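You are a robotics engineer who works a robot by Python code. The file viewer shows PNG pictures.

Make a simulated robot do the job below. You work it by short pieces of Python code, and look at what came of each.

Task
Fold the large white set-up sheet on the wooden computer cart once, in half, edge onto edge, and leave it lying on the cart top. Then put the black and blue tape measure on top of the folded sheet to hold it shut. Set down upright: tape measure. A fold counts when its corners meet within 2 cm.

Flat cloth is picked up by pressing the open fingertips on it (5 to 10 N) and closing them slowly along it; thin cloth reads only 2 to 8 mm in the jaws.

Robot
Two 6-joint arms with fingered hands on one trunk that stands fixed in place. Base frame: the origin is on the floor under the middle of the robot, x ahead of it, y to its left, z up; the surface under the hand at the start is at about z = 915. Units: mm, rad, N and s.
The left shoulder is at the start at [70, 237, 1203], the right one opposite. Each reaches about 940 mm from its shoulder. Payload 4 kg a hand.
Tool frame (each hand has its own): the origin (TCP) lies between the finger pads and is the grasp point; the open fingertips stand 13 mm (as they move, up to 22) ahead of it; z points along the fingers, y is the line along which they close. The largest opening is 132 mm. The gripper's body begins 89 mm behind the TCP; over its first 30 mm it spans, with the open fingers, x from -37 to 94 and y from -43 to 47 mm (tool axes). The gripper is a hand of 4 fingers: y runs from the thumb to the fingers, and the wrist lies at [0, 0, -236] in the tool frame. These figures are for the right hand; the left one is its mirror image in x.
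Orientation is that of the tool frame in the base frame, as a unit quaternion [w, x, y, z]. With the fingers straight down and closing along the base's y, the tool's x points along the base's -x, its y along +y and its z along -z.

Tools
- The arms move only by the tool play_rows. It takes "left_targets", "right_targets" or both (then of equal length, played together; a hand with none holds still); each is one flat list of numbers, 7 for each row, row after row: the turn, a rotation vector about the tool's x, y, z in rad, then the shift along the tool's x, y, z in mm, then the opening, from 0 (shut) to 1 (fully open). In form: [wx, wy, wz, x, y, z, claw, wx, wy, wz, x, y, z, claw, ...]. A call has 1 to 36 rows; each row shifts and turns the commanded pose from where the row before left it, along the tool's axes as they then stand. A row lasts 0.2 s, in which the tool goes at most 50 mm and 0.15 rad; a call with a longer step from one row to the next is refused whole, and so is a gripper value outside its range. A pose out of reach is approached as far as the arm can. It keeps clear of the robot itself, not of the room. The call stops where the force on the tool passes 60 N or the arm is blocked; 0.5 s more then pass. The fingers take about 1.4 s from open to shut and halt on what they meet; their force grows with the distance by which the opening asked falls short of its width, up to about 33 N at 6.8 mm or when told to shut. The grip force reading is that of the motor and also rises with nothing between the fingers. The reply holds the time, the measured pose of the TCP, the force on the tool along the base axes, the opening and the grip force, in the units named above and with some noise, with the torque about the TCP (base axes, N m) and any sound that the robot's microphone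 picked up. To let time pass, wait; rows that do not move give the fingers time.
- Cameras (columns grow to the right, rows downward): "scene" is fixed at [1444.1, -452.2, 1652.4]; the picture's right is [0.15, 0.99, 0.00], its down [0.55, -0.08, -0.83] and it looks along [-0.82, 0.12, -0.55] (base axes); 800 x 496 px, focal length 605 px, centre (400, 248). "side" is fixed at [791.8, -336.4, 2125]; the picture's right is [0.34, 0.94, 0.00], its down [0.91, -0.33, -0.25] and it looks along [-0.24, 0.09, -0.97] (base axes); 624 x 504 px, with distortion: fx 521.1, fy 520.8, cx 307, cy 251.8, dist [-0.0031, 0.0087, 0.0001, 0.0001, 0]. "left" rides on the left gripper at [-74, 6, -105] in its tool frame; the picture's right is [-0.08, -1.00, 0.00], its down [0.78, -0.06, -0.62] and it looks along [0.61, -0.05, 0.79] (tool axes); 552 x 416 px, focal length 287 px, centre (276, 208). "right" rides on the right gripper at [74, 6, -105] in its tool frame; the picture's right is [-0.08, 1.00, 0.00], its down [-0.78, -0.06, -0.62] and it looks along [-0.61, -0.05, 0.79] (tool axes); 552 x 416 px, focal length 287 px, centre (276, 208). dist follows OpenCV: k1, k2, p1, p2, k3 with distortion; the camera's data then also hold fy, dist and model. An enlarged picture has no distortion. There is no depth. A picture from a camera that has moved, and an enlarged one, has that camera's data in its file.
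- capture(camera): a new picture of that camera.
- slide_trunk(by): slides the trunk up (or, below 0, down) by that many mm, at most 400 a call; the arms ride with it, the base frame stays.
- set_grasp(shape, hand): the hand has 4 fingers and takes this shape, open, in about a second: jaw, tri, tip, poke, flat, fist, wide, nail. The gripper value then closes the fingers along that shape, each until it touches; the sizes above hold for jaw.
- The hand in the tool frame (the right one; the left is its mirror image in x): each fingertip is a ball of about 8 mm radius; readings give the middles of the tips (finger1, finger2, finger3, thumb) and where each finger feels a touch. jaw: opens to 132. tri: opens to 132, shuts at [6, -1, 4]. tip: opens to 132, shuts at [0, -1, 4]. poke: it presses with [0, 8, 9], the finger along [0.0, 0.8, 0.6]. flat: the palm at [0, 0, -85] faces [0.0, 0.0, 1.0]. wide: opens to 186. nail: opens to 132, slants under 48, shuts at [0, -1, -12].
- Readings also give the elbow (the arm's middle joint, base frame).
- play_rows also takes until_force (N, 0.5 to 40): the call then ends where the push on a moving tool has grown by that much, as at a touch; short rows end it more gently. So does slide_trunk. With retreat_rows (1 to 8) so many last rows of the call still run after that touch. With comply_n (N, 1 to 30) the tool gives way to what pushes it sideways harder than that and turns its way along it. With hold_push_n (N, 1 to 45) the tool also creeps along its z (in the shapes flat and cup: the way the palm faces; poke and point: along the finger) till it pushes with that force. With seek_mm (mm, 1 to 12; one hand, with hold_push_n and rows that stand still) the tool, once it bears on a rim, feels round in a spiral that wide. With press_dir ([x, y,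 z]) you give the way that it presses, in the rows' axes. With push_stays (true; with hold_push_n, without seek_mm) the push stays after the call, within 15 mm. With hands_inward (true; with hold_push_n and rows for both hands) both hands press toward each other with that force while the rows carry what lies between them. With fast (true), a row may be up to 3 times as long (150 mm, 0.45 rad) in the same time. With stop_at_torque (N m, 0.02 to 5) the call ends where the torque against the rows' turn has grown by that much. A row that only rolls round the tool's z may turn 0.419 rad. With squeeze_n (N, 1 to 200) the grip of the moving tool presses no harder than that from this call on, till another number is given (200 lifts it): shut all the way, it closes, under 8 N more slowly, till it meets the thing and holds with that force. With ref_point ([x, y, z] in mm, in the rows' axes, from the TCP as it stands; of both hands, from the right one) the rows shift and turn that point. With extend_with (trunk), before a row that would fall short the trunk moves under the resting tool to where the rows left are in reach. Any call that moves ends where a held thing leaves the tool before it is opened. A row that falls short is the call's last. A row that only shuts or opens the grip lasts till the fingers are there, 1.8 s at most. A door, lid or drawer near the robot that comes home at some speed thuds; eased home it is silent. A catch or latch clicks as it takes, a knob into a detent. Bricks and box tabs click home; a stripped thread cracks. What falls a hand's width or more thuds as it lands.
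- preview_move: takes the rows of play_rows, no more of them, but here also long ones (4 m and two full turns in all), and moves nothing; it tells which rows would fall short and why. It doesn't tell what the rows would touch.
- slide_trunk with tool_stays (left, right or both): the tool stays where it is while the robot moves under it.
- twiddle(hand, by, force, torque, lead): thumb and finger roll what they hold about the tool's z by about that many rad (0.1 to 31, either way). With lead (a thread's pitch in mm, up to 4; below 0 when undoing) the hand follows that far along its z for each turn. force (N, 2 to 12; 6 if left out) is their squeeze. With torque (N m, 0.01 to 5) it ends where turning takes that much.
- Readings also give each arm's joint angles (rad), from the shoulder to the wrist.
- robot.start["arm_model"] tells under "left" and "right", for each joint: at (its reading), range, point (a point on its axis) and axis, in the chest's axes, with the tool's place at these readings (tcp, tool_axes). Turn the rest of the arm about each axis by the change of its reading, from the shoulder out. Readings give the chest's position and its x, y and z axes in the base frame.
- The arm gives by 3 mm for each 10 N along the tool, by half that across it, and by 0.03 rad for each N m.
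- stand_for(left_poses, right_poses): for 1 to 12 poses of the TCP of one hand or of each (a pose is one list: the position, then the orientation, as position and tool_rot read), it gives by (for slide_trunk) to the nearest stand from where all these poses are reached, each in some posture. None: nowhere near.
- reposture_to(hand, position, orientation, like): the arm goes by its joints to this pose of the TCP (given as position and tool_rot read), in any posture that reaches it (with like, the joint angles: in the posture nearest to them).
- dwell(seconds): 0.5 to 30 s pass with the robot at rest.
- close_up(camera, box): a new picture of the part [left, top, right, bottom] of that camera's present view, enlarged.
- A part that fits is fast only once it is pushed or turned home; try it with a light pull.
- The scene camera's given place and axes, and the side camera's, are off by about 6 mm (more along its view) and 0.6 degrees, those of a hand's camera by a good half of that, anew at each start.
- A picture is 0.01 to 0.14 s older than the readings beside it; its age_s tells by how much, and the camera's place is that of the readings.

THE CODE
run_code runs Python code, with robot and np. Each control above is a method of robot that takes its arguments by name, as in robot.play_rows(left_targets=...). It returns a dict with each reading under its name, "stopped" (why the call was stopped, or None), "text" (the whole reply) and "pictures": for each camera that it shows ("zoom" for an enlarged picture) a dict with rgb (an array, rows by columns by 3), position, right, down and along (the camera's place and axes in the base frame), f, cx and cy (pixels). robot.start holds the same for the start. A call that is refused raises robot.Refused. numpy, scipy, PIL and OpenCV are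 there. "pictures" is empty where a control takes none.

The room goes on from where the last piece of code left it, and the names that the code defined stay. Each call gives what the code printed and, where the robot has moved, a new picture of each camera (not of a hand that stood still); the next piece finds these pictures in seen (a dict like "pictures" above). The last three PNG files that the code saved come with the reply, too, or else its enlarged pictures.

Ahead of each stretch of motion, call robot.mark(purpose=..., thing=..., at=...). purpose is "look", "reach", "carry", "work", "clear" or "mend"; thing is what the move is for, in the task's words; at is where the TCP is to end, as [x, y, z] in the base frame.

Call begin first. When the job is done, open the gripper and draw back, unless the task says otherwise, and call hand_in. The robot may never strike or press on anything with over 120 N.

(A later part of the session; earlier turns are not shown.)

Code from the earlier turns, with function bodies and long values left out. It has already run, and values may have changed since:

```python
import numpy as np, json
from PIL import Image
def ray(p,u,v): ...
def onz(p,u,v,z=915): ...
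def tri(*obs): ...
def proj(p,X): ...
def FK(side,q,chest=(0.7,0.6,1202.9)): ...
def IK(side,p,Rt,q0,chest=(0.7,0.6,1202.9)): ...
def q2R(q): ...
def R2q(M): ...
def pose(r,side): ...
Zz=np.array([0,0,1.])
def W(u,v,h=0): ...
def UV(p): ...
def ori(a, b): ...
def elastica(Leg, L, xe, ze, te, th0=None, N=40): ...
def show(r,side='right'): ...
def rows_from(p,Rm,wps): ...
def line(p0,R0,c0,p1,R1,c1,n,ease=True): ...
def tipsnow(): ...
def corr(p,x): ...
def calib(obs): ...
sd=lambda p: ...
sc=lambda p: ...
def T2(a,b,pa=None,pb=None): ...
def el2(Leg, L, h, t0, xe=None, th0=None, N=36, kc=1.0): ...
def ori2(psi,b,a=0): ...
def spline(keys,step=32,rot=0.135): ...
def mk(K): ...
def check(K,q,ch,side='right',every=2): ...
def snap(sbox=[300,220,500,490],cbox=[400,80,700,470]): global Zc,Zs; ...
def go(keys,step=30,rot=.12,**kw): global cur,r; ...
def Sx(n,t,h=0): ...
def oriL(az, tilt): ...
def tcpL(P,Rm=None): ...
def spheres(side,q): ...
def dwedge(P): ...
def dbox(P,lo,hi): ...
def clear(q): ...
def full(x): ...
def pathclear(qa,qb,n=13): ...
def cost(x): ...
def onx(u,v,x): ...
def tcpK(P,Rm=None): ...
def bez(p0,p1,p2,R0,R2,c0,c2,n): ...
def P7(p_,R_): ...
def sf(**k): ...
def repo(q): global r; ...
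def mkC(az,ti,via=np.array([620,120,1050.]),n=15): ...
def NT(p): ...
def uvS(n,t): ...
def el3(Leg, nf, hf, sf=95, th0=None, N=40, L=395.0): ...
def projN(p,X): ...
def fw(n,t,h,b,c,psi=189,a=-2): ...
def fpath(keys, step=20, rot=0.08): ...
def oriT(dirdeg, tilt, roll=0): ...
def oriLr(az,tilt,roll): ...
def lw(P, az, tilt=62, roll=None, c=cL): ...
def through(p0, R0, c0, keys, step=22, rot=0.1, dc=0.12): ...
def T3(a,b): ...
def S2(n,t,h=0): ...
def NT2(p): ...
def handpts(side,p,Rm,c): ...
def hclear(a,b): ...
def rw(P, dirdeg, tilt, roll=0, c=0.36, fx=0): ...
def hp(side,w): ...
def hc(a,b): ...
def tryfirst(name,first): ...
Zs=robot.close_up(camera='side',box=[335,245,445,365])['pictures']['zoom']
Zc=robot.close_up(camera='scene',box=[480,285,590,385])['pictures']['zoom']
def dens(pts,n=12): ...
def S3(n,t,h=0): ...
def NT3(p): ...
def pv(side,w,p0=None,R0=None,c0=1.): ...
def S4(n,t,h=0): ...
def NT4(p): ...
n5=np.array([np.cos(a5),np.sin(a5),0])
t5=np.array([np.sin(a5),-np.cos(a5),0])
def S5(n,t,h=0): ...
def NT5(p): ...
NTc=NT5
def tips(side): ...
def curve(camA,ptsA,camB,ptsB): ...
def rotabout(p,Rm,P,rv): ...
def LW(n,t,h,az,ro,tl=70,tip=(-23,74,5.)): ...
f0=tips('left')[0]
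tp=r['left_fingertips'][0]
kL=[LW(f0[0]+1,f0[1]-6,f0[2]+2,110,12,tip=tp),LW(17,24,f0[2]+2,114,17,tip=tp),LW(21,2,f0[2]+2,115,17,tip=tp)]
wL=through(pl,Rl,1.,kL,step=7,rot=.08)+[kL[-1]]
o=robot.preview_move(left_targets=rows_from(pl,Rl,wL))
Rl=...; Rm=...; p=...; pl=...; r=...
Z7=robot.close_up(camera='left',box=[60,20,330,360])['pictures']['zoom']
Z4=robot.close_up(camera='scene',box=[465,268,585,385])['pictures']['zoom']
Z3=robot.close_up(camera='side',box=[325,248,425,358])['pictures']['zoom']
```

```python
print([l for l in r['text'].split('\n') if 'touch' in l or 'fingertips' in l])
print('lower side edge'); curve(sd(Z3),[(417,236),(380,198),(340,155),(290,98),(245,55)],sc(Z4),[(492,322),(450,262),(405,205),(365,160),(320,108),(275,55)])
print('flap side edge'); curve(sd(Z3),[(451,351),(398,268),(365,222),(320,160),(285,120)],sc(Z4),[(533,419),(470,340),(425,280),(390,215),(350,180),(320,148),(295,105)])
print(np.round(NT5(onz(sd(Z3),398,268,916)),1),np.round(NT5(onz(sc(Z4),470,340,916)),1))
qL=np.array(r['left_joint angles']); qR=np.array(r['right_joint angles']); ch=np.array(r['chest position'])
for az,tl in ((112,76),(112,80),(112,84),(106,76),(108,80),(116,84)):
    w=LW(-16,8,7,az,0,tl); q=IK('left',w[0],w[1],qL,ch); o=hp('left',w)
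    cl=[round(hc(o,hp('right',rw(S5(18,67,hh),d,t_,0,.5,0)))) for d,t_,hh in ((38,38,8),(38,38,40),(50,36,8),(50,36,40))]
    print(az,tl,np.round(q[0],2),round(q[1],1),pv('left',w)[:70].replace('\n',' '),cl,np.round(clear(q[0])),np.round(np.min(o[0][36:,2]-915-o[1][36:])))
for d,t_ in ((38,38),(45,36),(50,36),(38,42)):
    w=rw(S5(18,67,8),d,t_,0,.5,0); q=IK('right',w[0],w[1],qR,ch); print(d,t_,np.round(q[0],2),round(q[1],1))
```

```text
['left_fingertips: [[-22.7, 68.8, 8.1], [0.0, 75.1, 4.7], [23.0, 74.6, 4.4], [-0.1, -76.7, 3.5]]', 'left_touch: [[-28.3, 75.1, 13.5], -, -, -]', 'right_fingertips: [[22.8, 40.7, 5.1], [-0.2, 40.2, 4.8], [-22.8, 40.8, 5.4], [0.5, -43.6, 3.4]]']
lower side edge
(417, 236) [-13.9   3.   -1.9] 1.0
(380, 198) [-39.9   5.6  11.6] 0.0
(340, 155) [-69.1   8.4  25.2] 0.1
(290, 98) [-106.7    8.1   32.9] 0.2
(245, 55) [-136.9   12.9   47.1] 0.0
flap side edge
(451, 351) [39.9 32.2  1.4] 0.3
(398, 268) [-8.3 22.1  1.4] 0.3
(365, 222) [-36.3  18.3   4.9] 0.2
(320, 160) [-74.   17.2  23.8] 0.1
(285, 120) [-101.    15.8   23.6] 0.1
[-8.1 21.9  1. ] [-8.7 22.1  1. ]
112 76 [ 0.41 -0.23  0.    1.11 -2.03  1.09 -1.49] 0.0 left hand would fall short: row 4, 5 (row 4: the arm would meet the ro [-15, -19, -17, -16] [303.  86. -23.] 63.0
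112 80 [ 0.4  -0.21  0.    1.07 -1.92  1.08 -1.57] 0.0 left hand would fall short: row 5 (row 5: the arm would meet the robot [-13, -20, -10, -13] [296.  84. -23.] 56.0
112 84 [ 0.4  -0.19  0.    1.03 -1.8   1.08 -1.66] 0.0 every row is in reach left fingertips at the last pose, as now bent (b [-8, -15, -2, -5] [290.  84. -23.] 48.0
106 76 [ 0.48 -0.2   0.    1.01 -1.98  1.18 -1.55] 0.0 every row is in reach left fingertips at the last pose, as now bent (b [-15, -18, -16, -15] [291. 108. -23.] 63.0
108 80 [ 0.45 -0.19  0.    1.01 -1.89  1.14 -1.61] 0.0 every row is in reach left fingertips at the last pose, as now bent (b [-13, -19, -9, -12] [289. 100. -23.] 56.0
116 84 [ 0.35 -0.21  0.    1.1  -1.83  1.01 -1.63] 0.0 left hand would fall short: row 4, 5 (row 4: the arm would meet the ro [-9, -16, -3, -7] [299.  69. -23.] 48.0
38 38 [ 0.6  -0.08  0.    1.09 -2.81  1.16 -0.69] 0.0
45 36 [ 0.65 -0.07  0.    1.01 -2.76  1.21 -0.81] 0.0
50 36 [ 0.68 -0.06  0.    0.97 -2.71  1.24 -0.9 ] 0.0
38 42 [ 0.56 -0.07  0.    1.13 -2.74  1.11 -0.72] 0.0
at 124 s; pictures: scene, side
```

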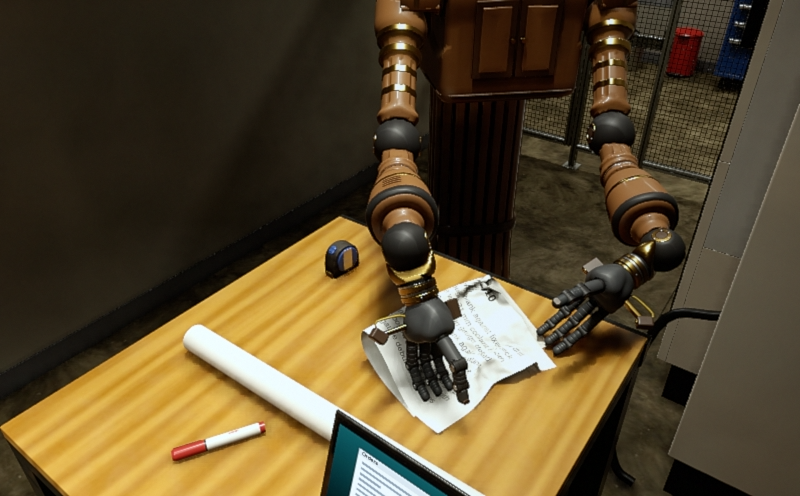

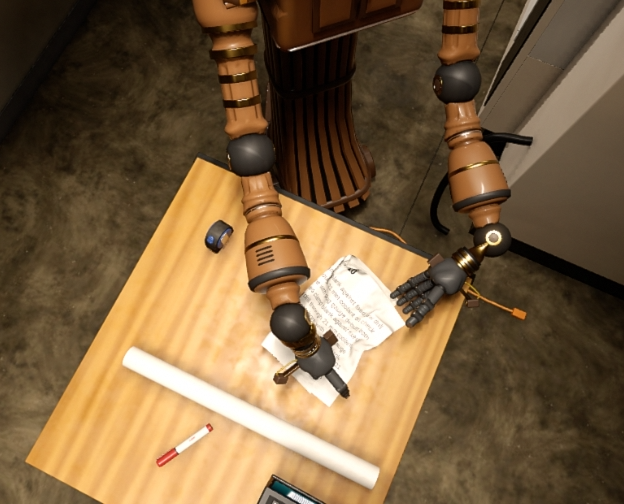

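```python
def cmd(side,k=.6):
    P,M=pose(r,side); return P-np.array([0,0,k*max(0,r[side+'_wrist_force'][2]-.5)]),M
pl,Rl=cmd('left')
kL=[LW(14,4,24,113,12,72),LW(-6,4,36,109,4,75),LW(-16,10,28,107,0,76),LW(-16,10,10,107,0,76)]
wL=through(pl,Rl,1.,kL,step=13,rot=.07)
o=robot.preview_move(left_targets=rows_from(pl,Rl,wL+[LW(-16,10,-3,107,0,76)])); print(len(wL),o['text'][:160])
if o['text'].startswith('every row'):
    robot.mark(purpose='mend',thing='set-up sheet',at=[float(x) for x in wL[-1][0]])
    r=robot.play_rows(left_targets=rows_from(pl,Rl,wL)); pl,Rl=pose(r,'left'); print(tips('left'),r['left_wrist_force'])
    Z4=robot.close_up(camera='scene',box=[465,268,585,385])['pictures']['zoom']; Image.fromarray(Z4['rgb']).save('z4.png')
    Z3=robot.close_up(camera='side',box=[325,248,425,358])['pictures']['zoom']; Image.fromarray(Z3['rgb']).save('z3.png')
```

```text
9 every row is in reach
left fingertips at the last pose, as now bent (base frame): [[674.0, -77.0, 917.0], [651.0, -81.0, 915.0], [629.0, -87.0, 915.0], [664.0, 
[array([-15.1,   3.2,  32.8]), array([-37.6,   1. ,  33.3]), array([-60.2,  -1.3,  33.9]), array([-36.6,  39.1, 179.7])] [-0.3, 0.0, -1.3]
at 125 s; pictures: scene, left, side, z4.png, z3.png
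```

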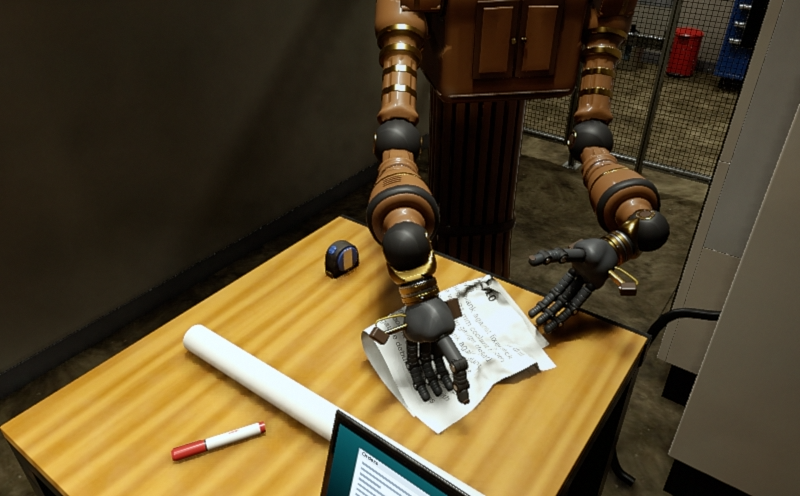

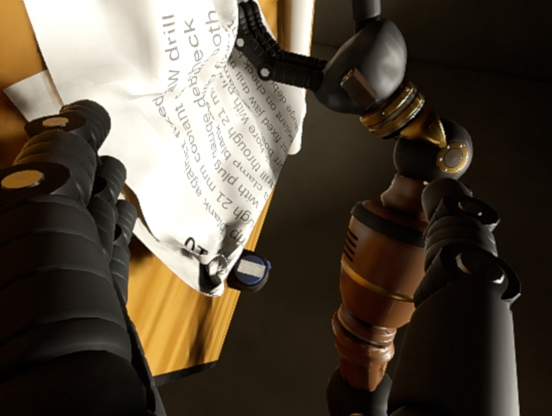

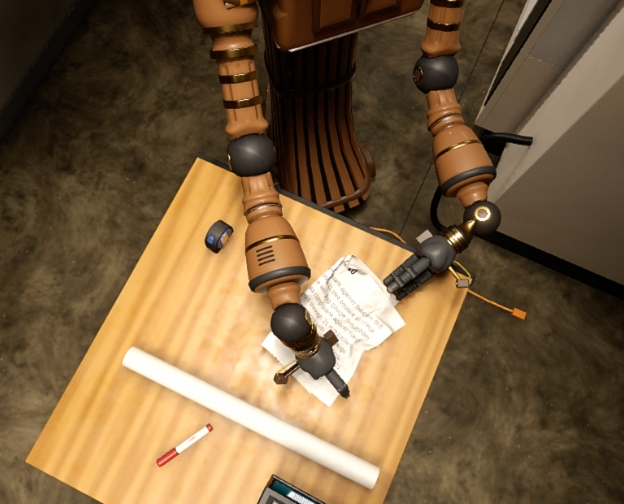

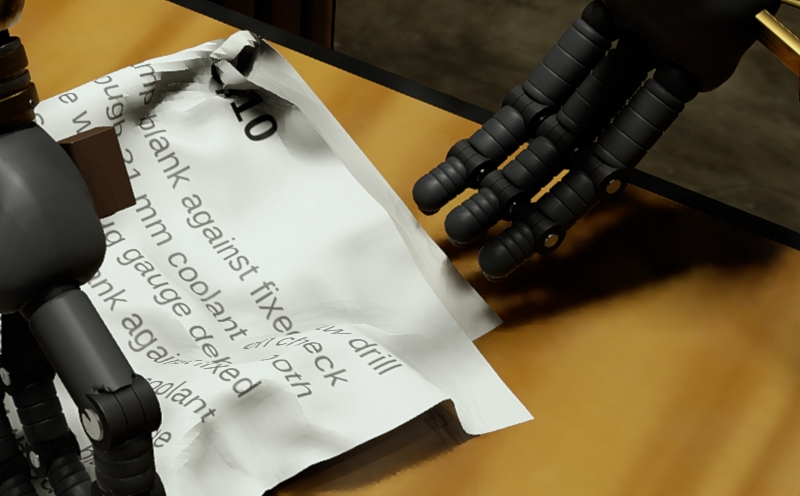

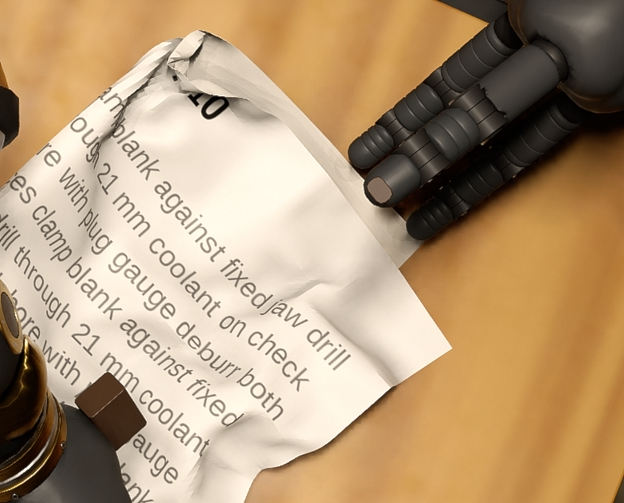

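```python
print(r['stopped']); print(r['text'][:1500]); print([np.round(NT5(w[0]+w[1]@np.array([-23,74,5.])),1) for w in wL])
```

```text
None
t: 125.5
left_position: [657.7, -91.9, 1021.5]
left_tool_rot: [0.083, -0.13, 0.782, -0.603]
left_wrist_force: [-0.3, 0.0, -1.3]
left_wrist_torque: [0.0, 0.0, 0.04]
left_finger_gap: 131.9
left_grip_force: 0.1
left_shape: jaw
left_fingertips: [[-22.3, 74.4, 4.9], [0.3, 74.6, 4.7], [23.0, 74.6, 4.4], [-0.1, -76.7, 3.5]]
left_joint angles: [0.454, -0.209, 0.0, 1.131, -2.051, 1.203, -1.412]
left_elbow: [256.6, 164.7, 1103.9]
left hand out of reach, approached as far as the arm can: row 7 (row 7: the arm would meet the robot's body; short by 4.0 mm and 0.017 rad)
right_position: [796.5, -278.0, 952.0]
right_tool_rot: [-0.246, 0.785, -0.542, 0.171]
right_wrist_force: [-2.3, 0.3, 12.2]
right_still pressing with: 12
right_wrist_torque: [-0.07, 0.37, -0.01]
right_finger_gap: 66.4
right_grip_force: 0.0
right_shape: jaw
right_fingertips: [[22.7, 42.1, 5.6], [-0.2, 40.2, 4.8], [-23.3, 41.7, 4.8], [0.5, -43.6, 3.4]]
right_joint angles: [0.731, 0.148, 0.0, 0.869, -2.738, 1.066, -0.527]
right_elbow: [328.2, -287.8, 1163.9]
left joints allow a turn about the tool's z of: [0.0, -4.363]
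trunk travel left (down, up): [-889.0, 51.0]
chest position: [-2.3, 0.4, 1406.1]
chest axes: [[1.0, -0.0001, 0.0016], [0.0001, 1.0, -0.0006], [-0.0016, 0.0006, 1.0]]
[array([18.2,  5. ,  3.4]), array([16.8,  4.6, 16.2]), array([13.7,  4. , 24.7]), array([ 7.2,  3.5, 30.7]), array([-1.8,  3.4, 35. ]), array([-10.2,   5.6,  35. ]), array([-16. ,  10. ,  27.9]), array([-16. ,  10. ,  16.2]), array([-16.,  10.,  10.])]
at 125 s; pictures: none, as the robot has not moved
```

```python
pl,Rl=pose(r,'left'); qL=np.array(r['left_joint angles'])
kL=[LW(-14,9,27,103,0,77),LW(-14.5,11,18,103,0,77),LW(-14.5,11,9,103,0,77)]
wL=through(pl,Rl,1.,kL,step=10,rot=.05)
print([np.round(IK('left',w[0],w[1],qL,ch)[0][:2],3) for w in wL])
o=robot.preview_move(left_targets=rows_from(pl,Rl,wL+[LW(-14.5,11,-3,103,0,77)])); print(len(wL),o['text'][:60])
if o['text'].startswith('every row'):
    robot.mark(purpose='mend',thing='set-up sheet',at=[float(x) for x in wL[-1][0]])
    r=robot.play_rows(left_targets=rows_from(pl,Rl,wL)); pl,Rl=pose(r,'left'); print(tips('left'),r['left_wrist_force'],'short' in r['text'])
    if 'short' not in r['text']:
        r=robot.play_rows(left_targets=[0,0,0,0,0,0,1.]*4,hold_push_n=16,press_dir=[float(x) for x in Rl.T@-Zz],push_stays=True)
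    show(r,'left'); print(tips('left'),[l for l in r['text'].split('\n') if 'touch' in l])
    Z4=robot.close_up(camera='scene',box=[465,268,585,385])['pictures']['zoom']; Image.fromarray(Z4['rgb']).save('z4.png')
    Z3=robot.close_up(camera='side',box=[325,248,425,358])['pictures']['zoom']; Image.fromarray(Z3['rgb']).save('z3.png')
```

```text
[array([ 0.47, -0.2 ]), array([ 0.5 , -0.19]), array([ 0.52, -0.19]), array([ 0.53, -0.19]), array([ 0.53, -0.19])]
5 every row is in reach
left fingertips at the last pose, as n
[array([-14. ,  13.1,   8.5]), array([-36.3,   7.6,   8.3]), array([-58.6,   3.4,   8.4]), array([-41.2,  39.7, 156.1])] [0.0, 1.3, 2.5] False
t 128.7 stopped None uvh [367.84 -26.74  77.7 ] z [ 0.21 -0.95 -0.23] F [-0.4, 2.2, 15.1] T [0.23, 0.05, -0.02] gap 131.5 grip 0.0
  q [0.545, -0.182, 0.0, 0.881, -1.922, 1.213, -1.632] tips [[-23.0, 71.3, 7.1], [0.3, 69.8, 7.7], [22.8, 70.2, 7.1], [-0.1, -76.7, 3.5]] chest [-3.6, 1.1, 1407.3]
[array([-12.6,  14. ,   6.8]), array([-35.7,  10.8,   8. ]), array([-57.8,   6.2,   7.6]), array([-41.2,  39.3, 151.6])] ['left_touch: [-, -, [24.0, 77.3, 13.0], -]']
at 129 s; pictures: scene, left, side, z4.png, z3.png
```

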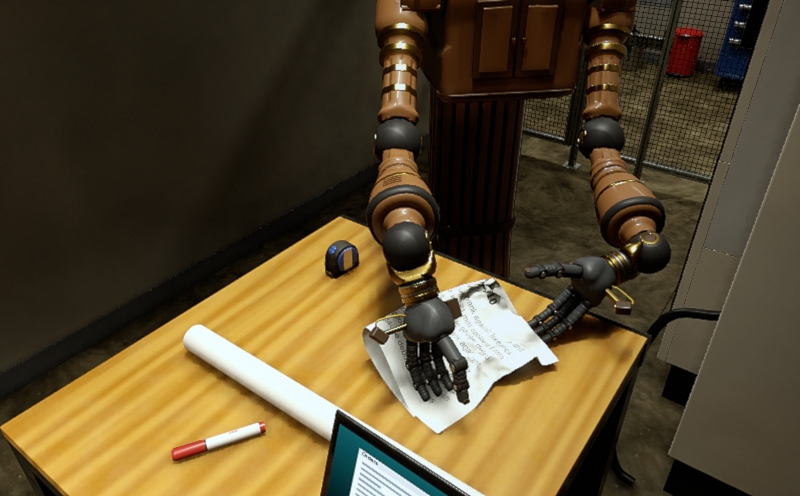

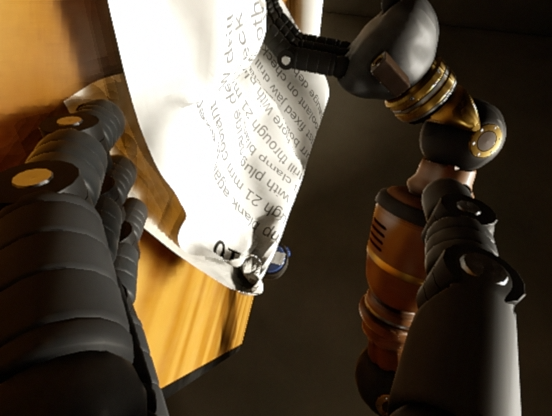

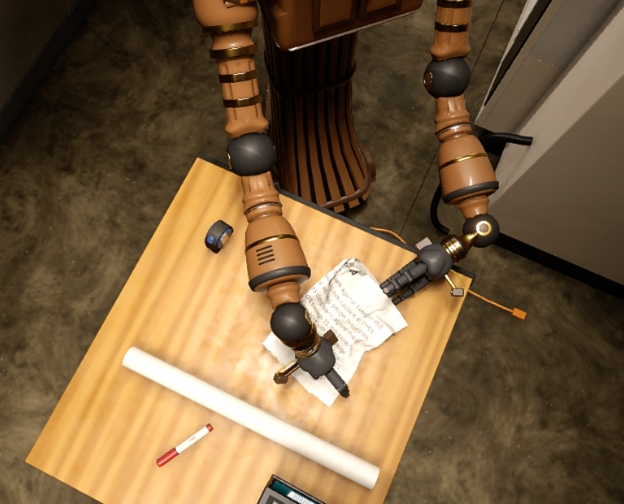

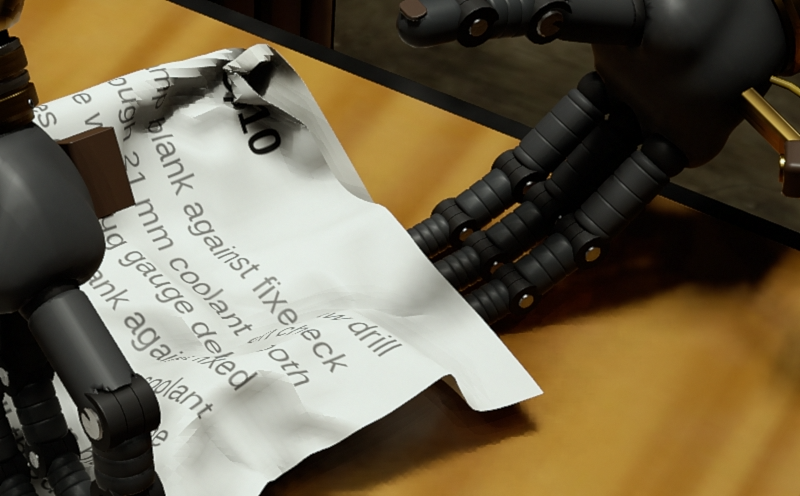

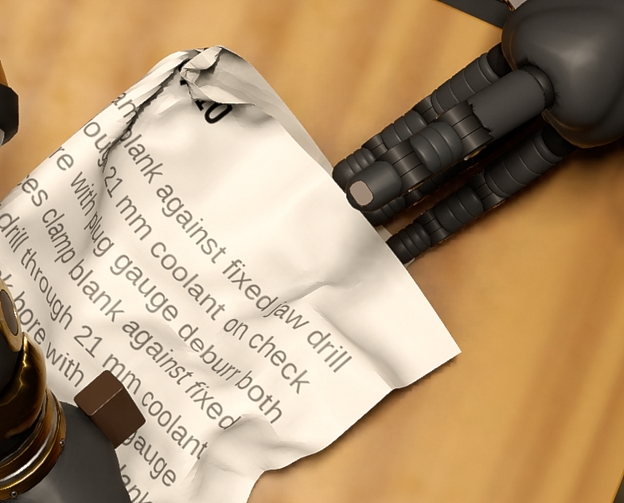

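```python
pl,Rl=pose(r,'left'); p,Rm=cmd('right')
kR=[rw(S5(-20,236,50),22,35,0,.45,0),rw(S5(-62,190,88),30,34,0,.3,0),rw(S5(-88,95,82),41,34,0,.08,0),rw(S5(-82,60,58),44,34,-1,.05,0),rw(S5(-80,57,25),44,34,-1,.05,0),rw(S5(-80,57,11),44,34,-1,.05,0)]
wR=through(p,Rm,.5,kR,step=24,rot=.1)
g=[round(hc(hp('left',(pl,Rl,1.)),hp('right',b))) for b in wR]; print(g)
o=robot.preview_move(right_targets=rows_from(p,Rm,wR)); print(len(wR),o['text'][:60])
qR=np.array(r['right_joint angles']); print([np.round(IK('right',w[0],w[1],qR,ch)[0][4],2) for w in wR])
```

```text
[122, 121, 122, 121, 118, 115, 103, 80, 57, 38, 19, 2, 10, 27, 25]
15 every row is in reach
right fingertips at the last pose, as 
[np.float64(-2.74), np.float64(-2.73), np.float64(-2.72), np.float64(-2.7), np.float64(-2.68), np.float64(-2.67), np.float64(-2.66), np.float64(-2.65), np.float64(-2.66), np.float64(-2.68), np.float64(-2.71), np.float64(-2.75), np.float64(-2.76), np.float64(-2.76), np.float64(-2.76)]
at 129 s; pictures: scene, side
```

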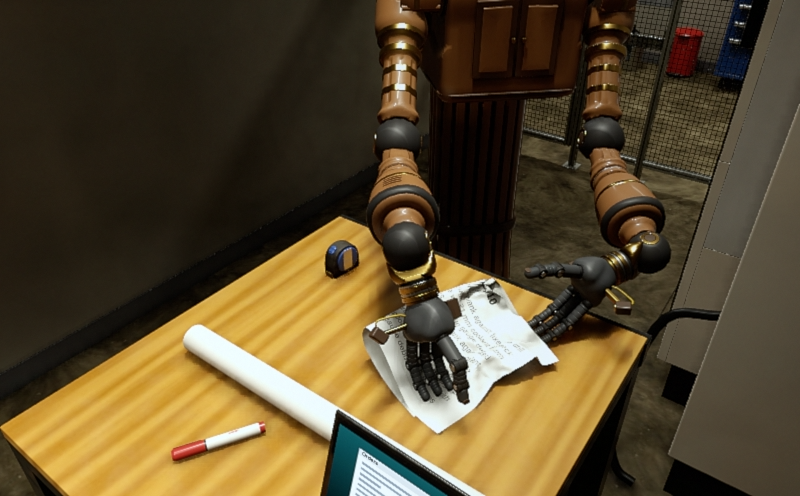

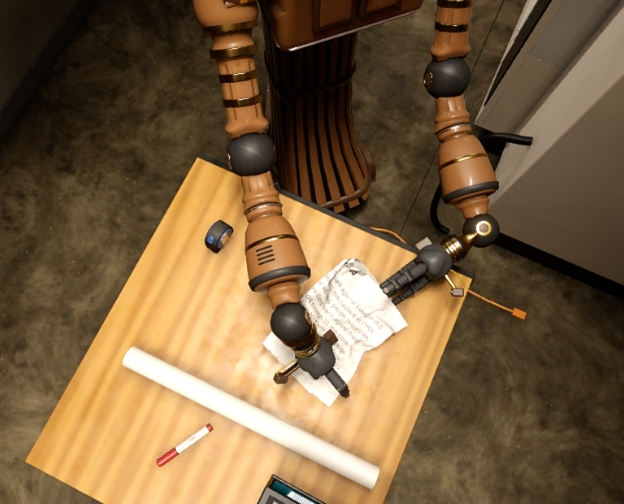

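```python
kR=[rw(S5(-20,236,50),22,35,0,.45,0),rw(S5(-62,190,88),30,34,0,.3,0),rw(S5(-96,115,80),41,34,0,.08,0),rw(S5(-97,74,56),44,34,-1,.05,0),rw(S5(-85,59,30),44,34,-1,.05,0),rw(S5(-82,57,11),44,34,-1,.05,0)]
wR=through(p,Rm,.5,kR,step=24,rot=.1)
g=[round(hc(hp('left',(pl,Rl,1.)),hp('right',b))) for b in wR]; print(g)
if min(g)>15:
    robot.mark(purpose='mend',thing='set-up sheet',at=[float(x) for x in wR[-1][0]])
    r=robot.play_rows(right_targets=rows_from(p,Rm,wR))
    show(r,'left'); show(r,'right'); pl,Rl=pose(r,'left'); p,Rm=pose(r,'right')
    print(tips('left'),tips('right'),'short' in r['text'])
    Z7=robot.close_up(camera='left',box=[20,20,340,340])['pictures']['zoom']; Image.fromarray(Z7['rgb']).save('z7.png')
    snap([250,240,440,430],[340,240,600,440])
```

```text
[122, 121, 122, 121, 118, 115, 106, 85, 67, 51, 35, 23, 19, 30, 27]
t 132.4 stopped None uvh [367.15 -23.99  81.7 ] z [ 0.22 -0.95 -0.22] F [-1.9, 0.4, 15.1] T [0.1, 0.16, -0.01] gap 132.0 grip 0.0
  q [0.541, -0.185, 0.0, 0.899, -1.923, 1.216, -1.616] tips [[-22.9, 73.9, 4.4], [0.7, 73.5, 5.7], [23.3, 75.2, 4.6], [-0.1, -76.2, 3.7]] chest [-1.6, -0.3, 1406.7]
t 132.4 stopped None uvh [316.91 -12.67  21.7 ] z [ 0.41  0.38 -0.83] F [-0.7, 0.2, -0.6] T [0.01, -0.03, -0.02] gap 5.3 grip 0.1
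  q [0.284, -0.012, 0.0, 1.555, -2.754, 1.395, -0.752] tips [[23.1, 10.9, 4.3], [0.2, 11.1, 5.1], [-22.5, 11.7, 4.5], [-0.7, -11.6, 3.7]] chest [-1.6, -0.3, 1406.7]
[array([-12.3,  13.9,   8.6]), array([-35.7,  11.2,   8.7]), array([-57.7,   5.9,   7.3]), array([-40.1,  41.8, 155.2])] [array([-76. ,  76.2,  12.4]), array([-84.1,  54.8,  11.2]), array([-93.2,  33.9,  11.1]), array([-67.8,  47.2,  25.1])] False
at 133 s; pictures: scene, right, left, side, z7.png, z2.png, z0.png
```

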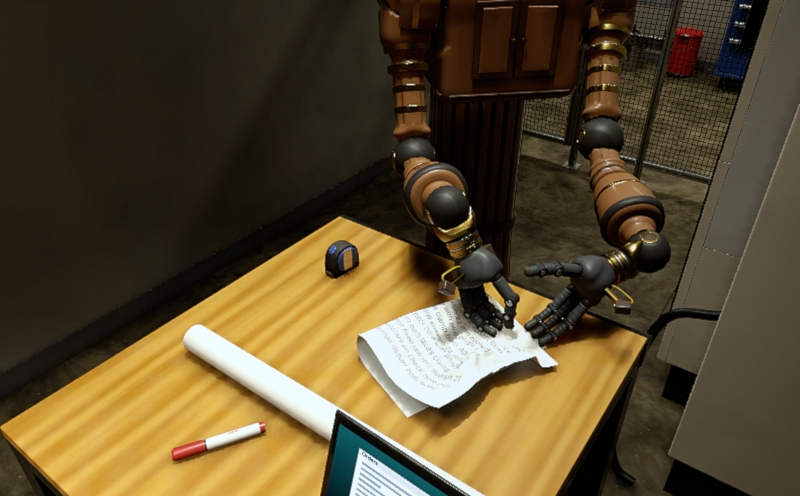

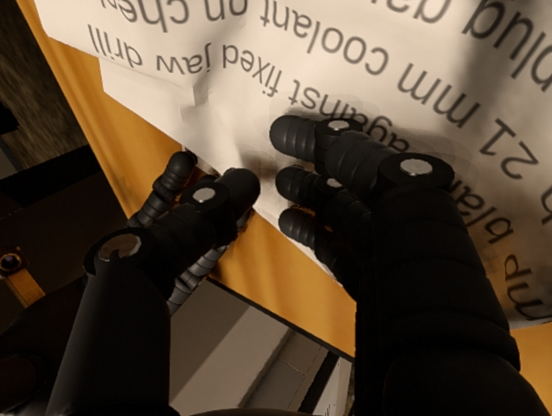

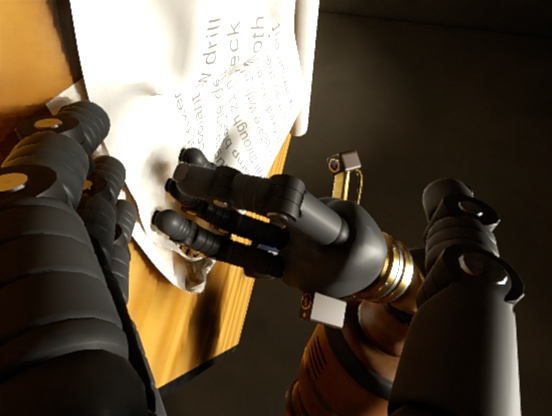

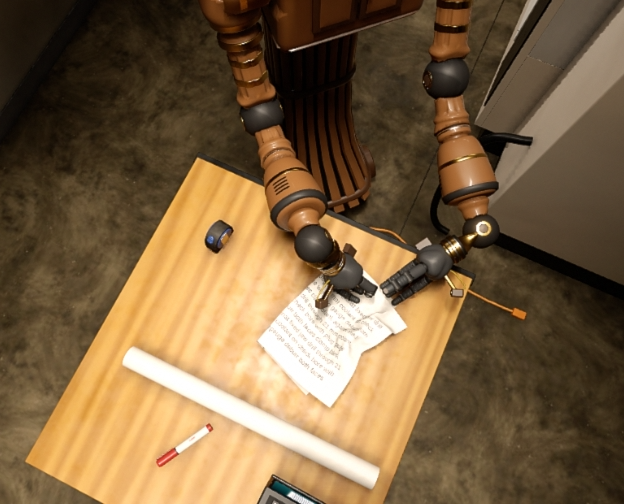

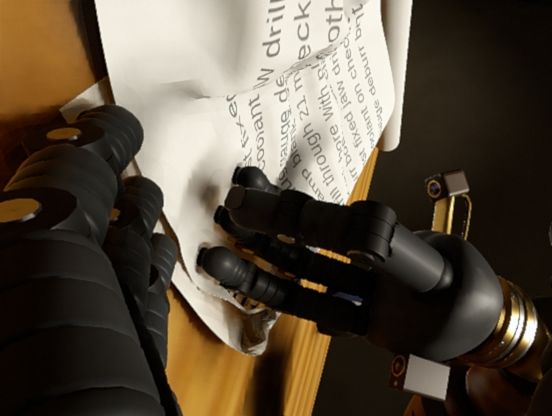

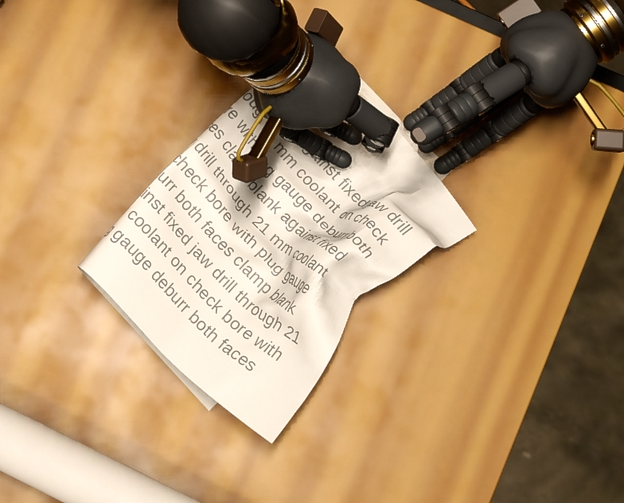

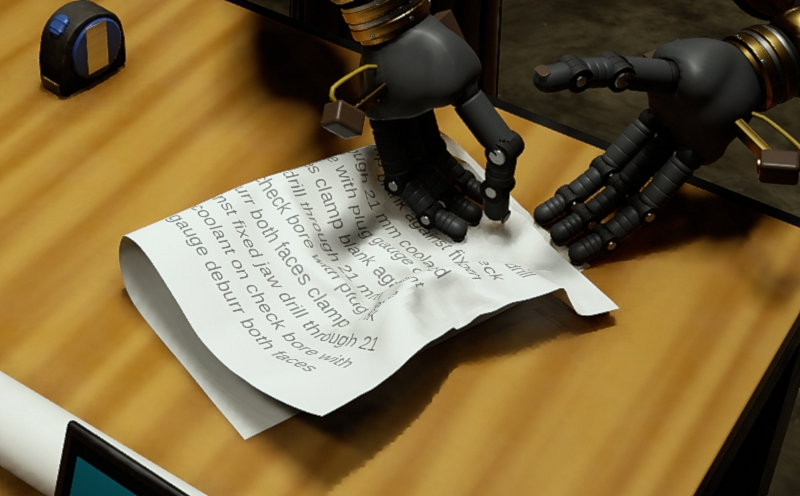

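```python
def corners(lst):
    o={}
    for nm,a,b in lst:
        x,e=T3(a,b); o[nm]=x; print(nm,np.round(NTc(x),1),np.round(e[0],1))
    return o
K=corners([('D',(476,230),(619,308)),('A',(273,443),(322,416)),('B',(209,411),(245,440)),('loopB',(79,267),(123,238)),('notch',(357,297),(453,330)),('stepfoot',(446,249),(583,316)),('steptop',(438,249),(562,289))])
print(np.linalg.norm(K['D']-K['A']), 'C',np.round(NT5(onz(Z7,60,108,918)),1),np.round(NT5(onz(Z7,106,76,917)),1),np.round(NT5(onz(sd(Zs),441,178,916)),1),'front',np.round(NT5(onz(sc(Zc),300,412,916)),1))
```

```text
D [45.5 35.6 13.8] 0.2
A [ 53.4 287.2  59.7] 0.6
B [  1.3 308.4   0.5] 0.1
loopB [-157.9  309.4   48.2] 0.7
notch [ 15.7 154.7  29.1] 1.9
stepfoot [40.3 66.  17.3] 1.2
steptop [32.8 78.  42. ] 1.8
255.86335955678283 C [2.8 4.6 3. ] [ 3.  23.7  2. ] [-7.1 23.   1. ] front [  0.5 266.3   1. ]
at 133 s; pictures: none, as the robot has not moved
```

```python
Z5=robot.close_up(camera='right',box=[120,120,370,310])['pictures']['zoom']; Image.fromarray(Z5['rgb']).save('z5.png')
Z4=robot.close_up(camera='scene',box=[480,285,570,360])['pictures']['zoom']; Image.fromarray(Z4['rgb']).save('z4.png')
Z3=robot.close_up(camera='side',box=[350,258,420,328])['pictures']['zoom']; Image.fromarray(Z3['rgb']).save('z3.png')
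```

```text
at 133 s; pictures: z5.png, z4.png, z3.png
```

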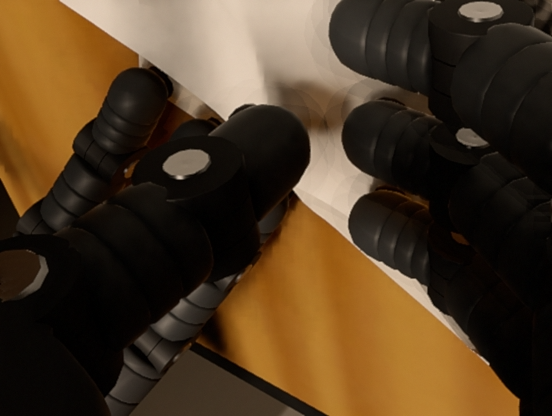

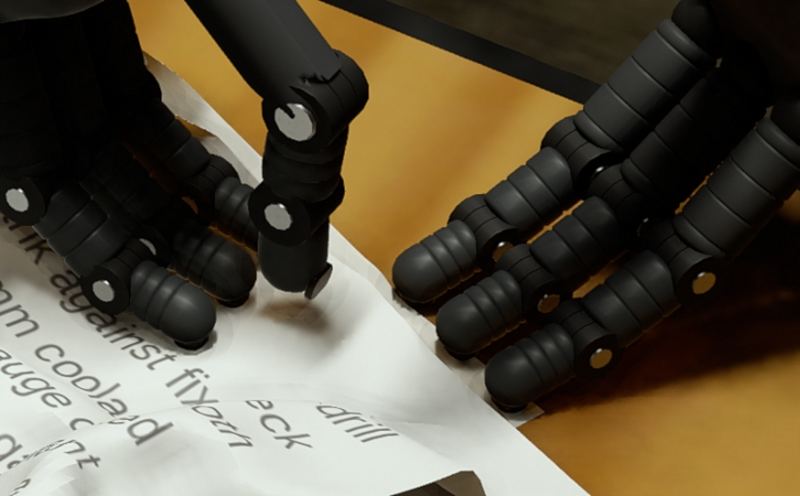

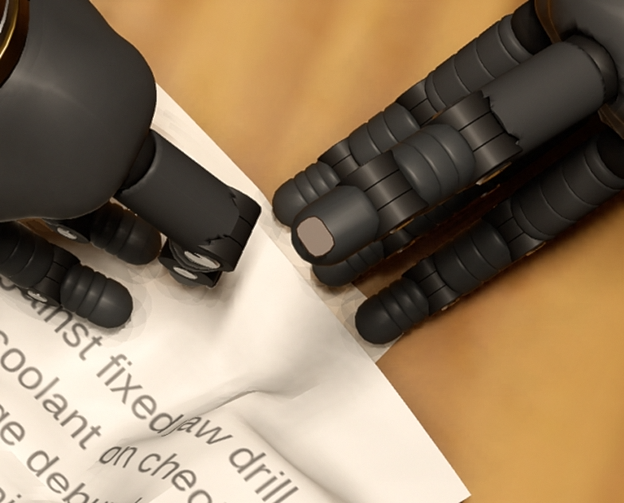

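```python
pl,Rl=pose(r,'left'); p,Rm=pose(r,'right')
robot.mark(purpose='work',thing='set-up sheet',at=[float(x) for x in pl])
r=robot.play_rows(left_targets=[0,0,0,0,0,0,1.]*4,hold_push_n=24,press_dir=[float(x) for x in Rl.T@-Zz],push_stays=True)
print(tips('left'),r['left_wrist_force'])
Pm=p+Rm@np.array(r['right_fingertips'][1]); d=np.array([np.cos(np.radians(224)),np.sin(np.radians(224)),0])
p1,R1=rotabout(p,Rm,Pm,-d*np.radians(-1.5)); p1=p1-[0,0,5.5]
p2=p1-56*n5-4*t5
wR=[(p1,R1,.05)]*3+through(p1,R1,.05,[(p2,R1,.05)],step=7)
robot.mark(purpose='work',thing='set-up sheet',at=[float(x) for x in p2+[0,0,2]])
r=robot.play_rows(right_targets=rows_from(p,Rm,wR),hold_push_n=10,press_dir=[float(x) for x in Rm.T@-Zz],push_stays=True)
show(r,'left'); show(r,'right'); pl,Rl=pose(r,'left'); p,Rm=pose(r,'right')
print(tips('left'),tips('right'),'short' in r['text'],[l for l in r['text'].split('\n') if 'touch' in l])
Z7=robot.close_up(camera='left',box=[20,20,340,340])['pictures']['zoom']; Image.fromarray(Z7['rgb']).save('z7.png')
snap([250,240,440,430],[340,240,600,440])
```

```text
[array([-11.1,  16.5,   8.8]), array([-33.7,  12. ,   8.5]), array([-56.6,   6.3,   8.5]), array([-39.9,  41.4, 152.4])] [-2.4, 2.1, 23.8]
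t 137.2 stopped None uvh [367.74 -25.11  82.1 ] z [ 0.21 -0.95 -0.21] F [-1.9, -0.6, 25.1] T [0.05, 0.19, -0.08] gap 131.4 grip 0.0
  q [0.55, -0.183, 0.0, 0.878, -1.911, 1.215, -1.632] tips [[-22.4, 74.0, 5.6], [0.4, 74.1, 5.3], [23.9, 73.3, 4.7], [0.4, -75.8, 4.0]] chest [-4.4, 2.0, 1405.7]
t 137.2 stopped None uvh [272.76 -35.45  18.8 ] z [ 0.43  0.37 -0.82] F [8.7, 4.5, 11.2] T [0.09, 0.1, -0.04] gap 6.5 grip 0.0
  q [0.134, 0.026, 0.0, 1.737, -2.73, 1.398, -0.749] tips [[22.7, 13.3, 4.7], [-0.7, 11.5, 5.2], [-22.4, 9.8, 5.1], [0.2, -13.9, 4.8]] chest [-4.4, 2.0, 1405.7]
[array([-12.8,  14.4,   8.6]), array([-35.2,  10. ,   8.6]), array([-58.2,   5.4,   9.5]), array([-40.7,  40.1, 155.3])] [array([-127.2,   73.4,    8.3]), array([-134.1,   51. ,    8. ]), array([-140.7,   30.3,    8.1]), array([-114.7,   43.7,   22.8])] False ['left_touch: [-, [0.1, 80.5, 11.1], [23.4, 79.7, 11.2], -]']
at 139 s; pictures: scene, right, side, z7.png, z2.png, z0.png
```

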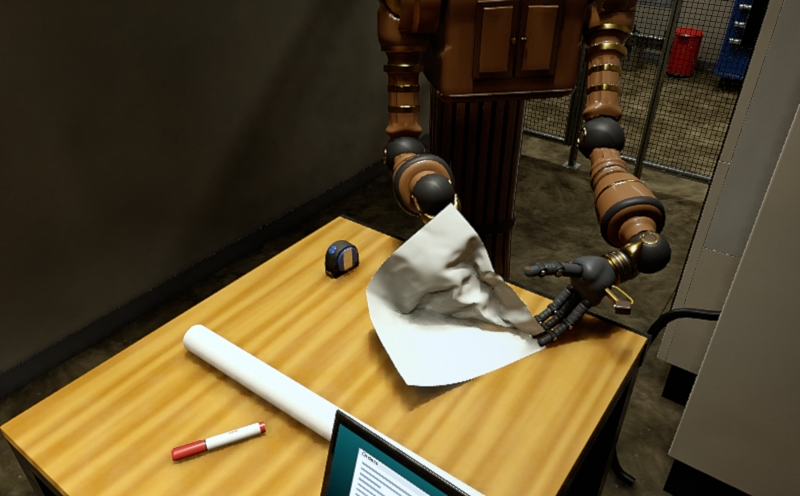

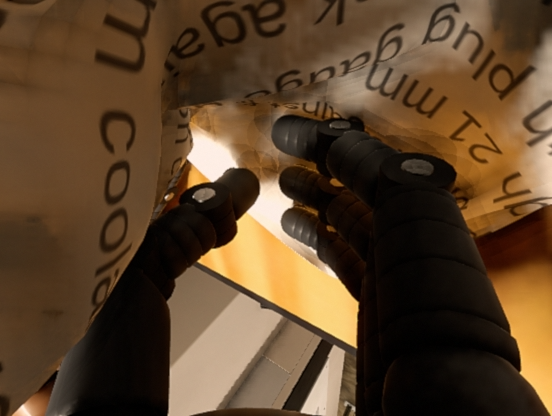

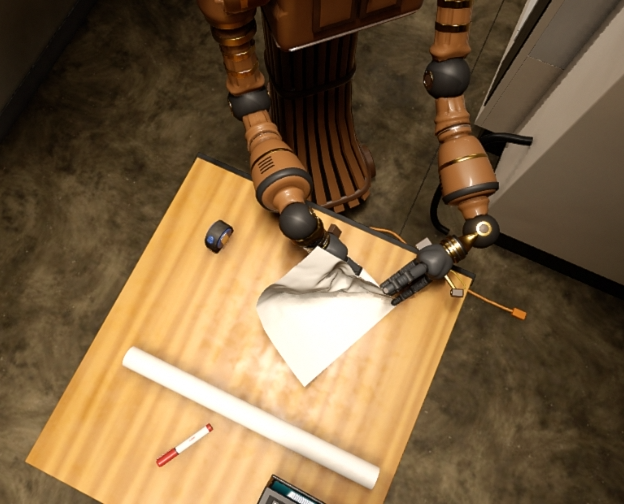

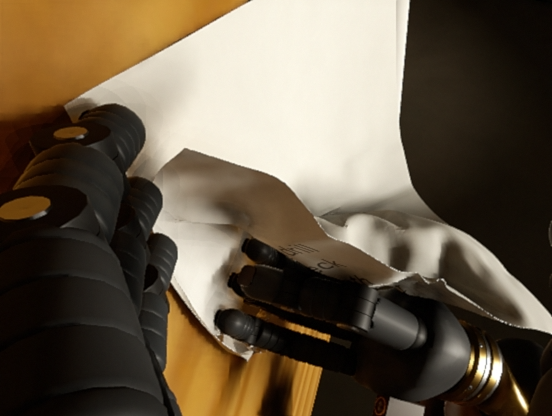

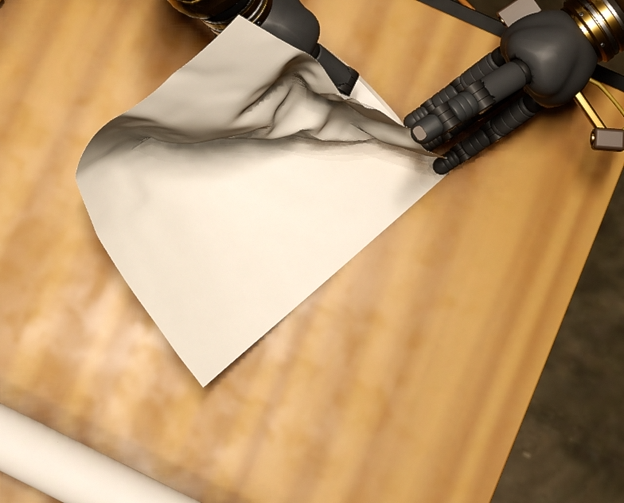

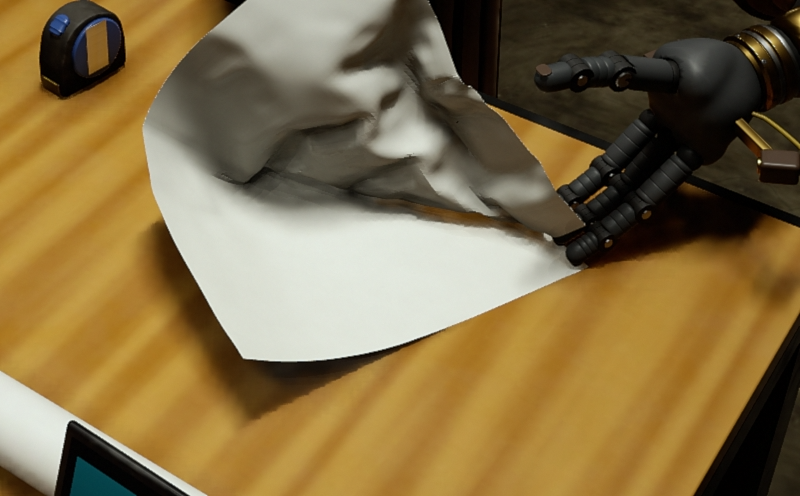

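```python
Z4=robot.close_up(camera='scene',box=[480,285,570,360])['pictures']['zoom']; Image.fromarray(Z4['rgb']).save('z4.png')
Z3=robot.close_up(camera='side',box=[345,250,415,320])['pictures']['zoom']; Image.fromarray(Z3['rgb']).save('z3.png')
Z8=robot.close_up(camera='left',box=[40,60,240,260])['pictures']['zoom']; Image.fromarray(Z8['rgb']).save('z8.png')
K=corners([('B',(203,387),(243,358))])
x,e=tri((sd(Zs),239,16),(sc(seen['scene']),452,204)); print('A',np.round(NT5(x)),e)
print([np.round(NT5(onz(sd(Zs),*a,916)),1) for a in [(448,174),(400,216),(350,259)]],[np.round(NT5(onz(sc(Zc),*a,916)),1) for a in [(590,266),(520,296),(450,327)]])
```

```text
B [-16.5 299.   52.1] 0.2
A [-194.   99.  227.] [0.33 0.33]
[array([-5.4, 15.9,  1. ]), array([-7.5, 73.2,  1. ]), array([-10.2, 131.6,   1. ])] [array([-5.8, 12.6,  1. ]), array([-8.2, 75.8,  1. ]), array([ -9.7, 136.7,   1. ])]
at 139 s; pictures: z4.png, z3.png, z8.png
```

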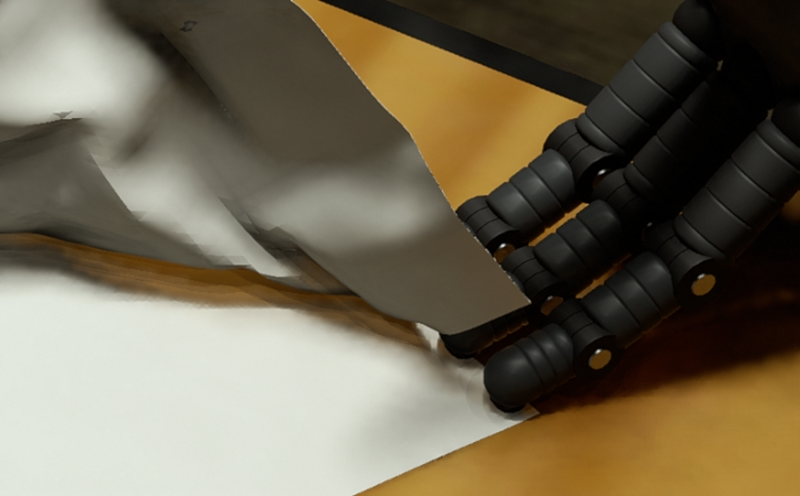

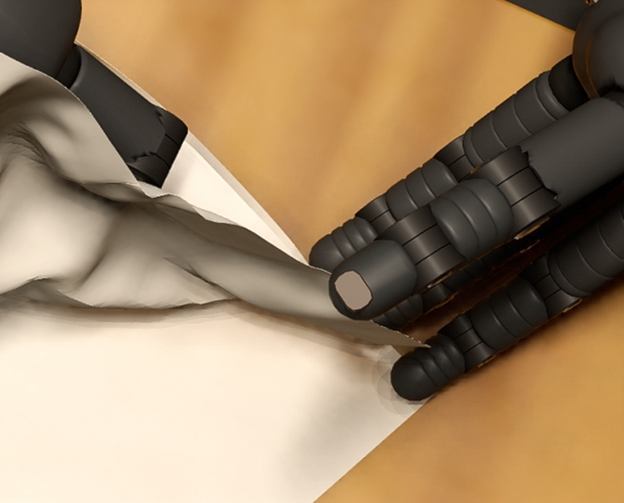

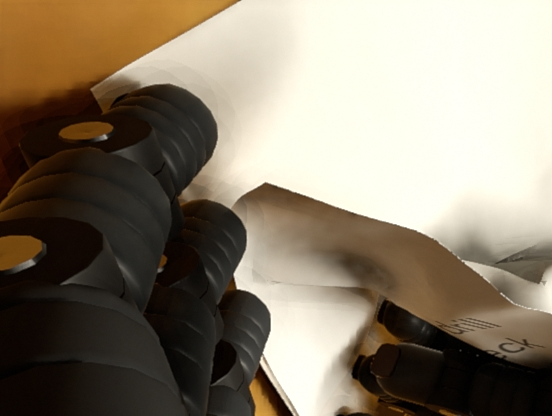

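```python
x,e=tri((sd(Z3),430,347),(sc(Z4),531,303)); print('D',np.round(NT5(x),1),e)
x,e=tri((Z8,266,182),(sc(Z4),531,303)); print('D',np.round(NT5(x),1),e)
x,e=tri((sd(Z3),380,352),(sc(Z4),442,333)); print('bend',np.round(NT5(x),1),e)
print('front edge')
curve(sd(Z3),[(330,275),(290,250),(245,228),(190,205),(140,185),(100,130),(70,92),(20,60)],sc(Zc),[(585,226),(558,197),(540,160),(515,122),(485,103),(455,75),(440,30),(428,0)])
print('side edge',[np.round(NT5(onz(sd(Z3),*a,917)),1) for a in [(187,142),(250,210),(296,255)]],'lower',[np.round(NT5(onz(sd(Z3),*a,916)),1) for a in [(85,45),(190,130),(260,205),(305,255)]])
print('bend line',[np.round(NT5(onz(sc(Zc),*a,920))) for a in [(545,238),(480,215),(400,203),(330,187),(235,182)]])
qL=np.array(r['left_joint angles']); ch=np.array(r['chest position'])
for P in ((-45,33),(-55,32),(-45,8)):
  for az,tl,ro in ((97,76,0),(92,76,0),(100,76,12),(105,76,18)):
    w=LW(*P,6,az,ro,tl); q=IK('left',w[0],w[1],qL,ch); print(P,az,tl,ro,np.round(q[0],2),round(q[1],1),round(hc(hp('left',w),hp('right',(p,Rm,.05)))))
```

```text
D [-17.9  10.5  29.5] [0.24 0.24]
D [-15.4  11.5  28.2] [2.88 2.88]
bend [-30.2  23.4  15.6] [4.19 4.19]
front edge
(330, 275) [-54.3  26.7  68.8] 0.1
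(290, 250) [-67.4  35.2  89.1] 0.1
(245, 228) [-80.8  43.2 100.3] 0.2
(190, 205) [-96.5  51.9 107.5] 0.1
(140, 185) [-109.9   61.4  119.9] 0.1
(100, 130) [-127.7   63.8  142.9] 0.1
(70, 92) [-139.5   66.4  161.9] 0.1
(20, 60) [-152.8   67.1  164.9] 5.1
side edge [array([-121. ,   14.6,    2. ]), array([-90.5,  15.2,   2. ]), array([-69.4,  14.6,   2. ])] lower [array([-168. ,   16.4,    1. ]), array([-123.4,   10.8,    1. ]), array([-89.5,  11.4,   1. ]), array([-67.5,  12.2,   1. ])]
bend line [array([-42.,  24.,   5.]), array([-87.,  48.,   5.]), array([-129.,   91.,    5.]), array([-171.,  125.,    5.]), array([-214.,  184.,    5.])]
(-45, 33) 97 76 0 [ 0.56 -0.23  0.    0.86 -1.98  1.28 -1.64] 0.0 18
(-45, 33) 92 76 0 [ 0.65 -0.21  0.    0.72 -1.95  1.34 -1.71] 0.0 21
(-45, 33) 100 76 12 [ 0.63 -0.22  0.    0.75 -1.95  1.26 -1.46] 0.0 14
(-45, 33) 105 76 18 [ 0.61 -0.22  0.    0.79 -1.94  1.2  -1.33] 0.0 11
(-55, 32) 97 76 0 [ 0.52 -0.24  0.    0.92 -2.    1.28 -1.62] 0.0 13
(-55, 32) 92 76 0 [ 0.6  -0.22  0.    0.79 -1.97  1.35 -1.68] 0.0 16
(-55, 32) 100 76 12 [ 0.59 -0.23  0.    0.82 -1.97  1.27 -1.44] 0.0 8
(-55, 32) 105 76 18 [ 0.57 -0.23  0.    0.85 -1.96  1.21 -1.31] 0.0 4
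(-45, 8) 97 76 0 [ 0.51 -0.2   0.    0.96 -1.97  1.32 -1.61] 0.0 37
(-45, 8) 92 76 0 [ 0.58 -0.18  0.    0.84 -1.95  1.38 -1.67] 0.0 40
(-45, 8) 100 76 12 [ 0.57 -0.19  0.    0.86 -1.94  1.3  -1.42] 0.0 33
(-45, 8) 105 76 18 [ 0.55 -0.19  0.    0.89 -1.94  1.25 -1.3 ] 0.0 29
at 139 s; pictures: none, as the robot has not moved
```

```python
pl,Rl=cmd('left')
for az,tl,ro in ((92,78,8),(95,80,10),(90,76,5),(97,80,14)):
    kL=[LW(-14,2,19,102,2,77),LW(-42,-2,22,az+2,ro-2,tl),LW(-60,12,22,az,ro,tl),LW(-60,22,17,az,ro,tl),LW(-60,23,10,az,ro,tl)]
    wL=through(pl,Rl,1.,kL,step=12,rot=.07)
    qs=np.array([IK('left',w[0],w[1],qL,ch)[0] for w in wL])
    o=robot.preview_move(left_targets=rows_from(pl,Rl,wL+[LW(-60,23,0,az,ro,tl)]))
    print(az,tl,ro,len(wL),o['text'][:90].replace('\n',' '),np.round(qs[-3:,[0,1,3]],3).tolist(),[round(hc(hp('left',w),hp('right',(p,Rm,.05)))) for w in wL[-4:]])
```

```text
92 78 8 9 every row is in reach left fingertips at the last pose, as now bent (base frame): [[638.0, [[0.598, -0.193, 0.842], [0.63, -0.201, 0.766], [0.639, -0.2, 0.735]] [38, 26, 19, 19]
95 80 10 9 every row is in reach left fingertips at the last pose, as now bent (base frame): [[638.0, [[0.565, -0.19, 0.874], [0.594, -0.198, 0.803], [0.602, -0.197, 0.774]] [35, 23, 16, 16]
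90 76 5 10 every row is in reach left fingertips at the last pose, as now bent (base frame): [[638.0, [[0.605, -0.202, 0.847], [0.634, -0.209, 0.777], [0.641, -0.208, 0.749]] [37, 27, 20, 21]
97 80 14 10 every row is in reach left fingertips at the last pose, as now bent (base frame): [[638.0, [[0.568, -0.191, 0.869], [0.596, -0.198, 0.8], [0.604, -0.197, 0.771]] [32, 21, 14, 14]
at 139 s; pictures: scene, side
```

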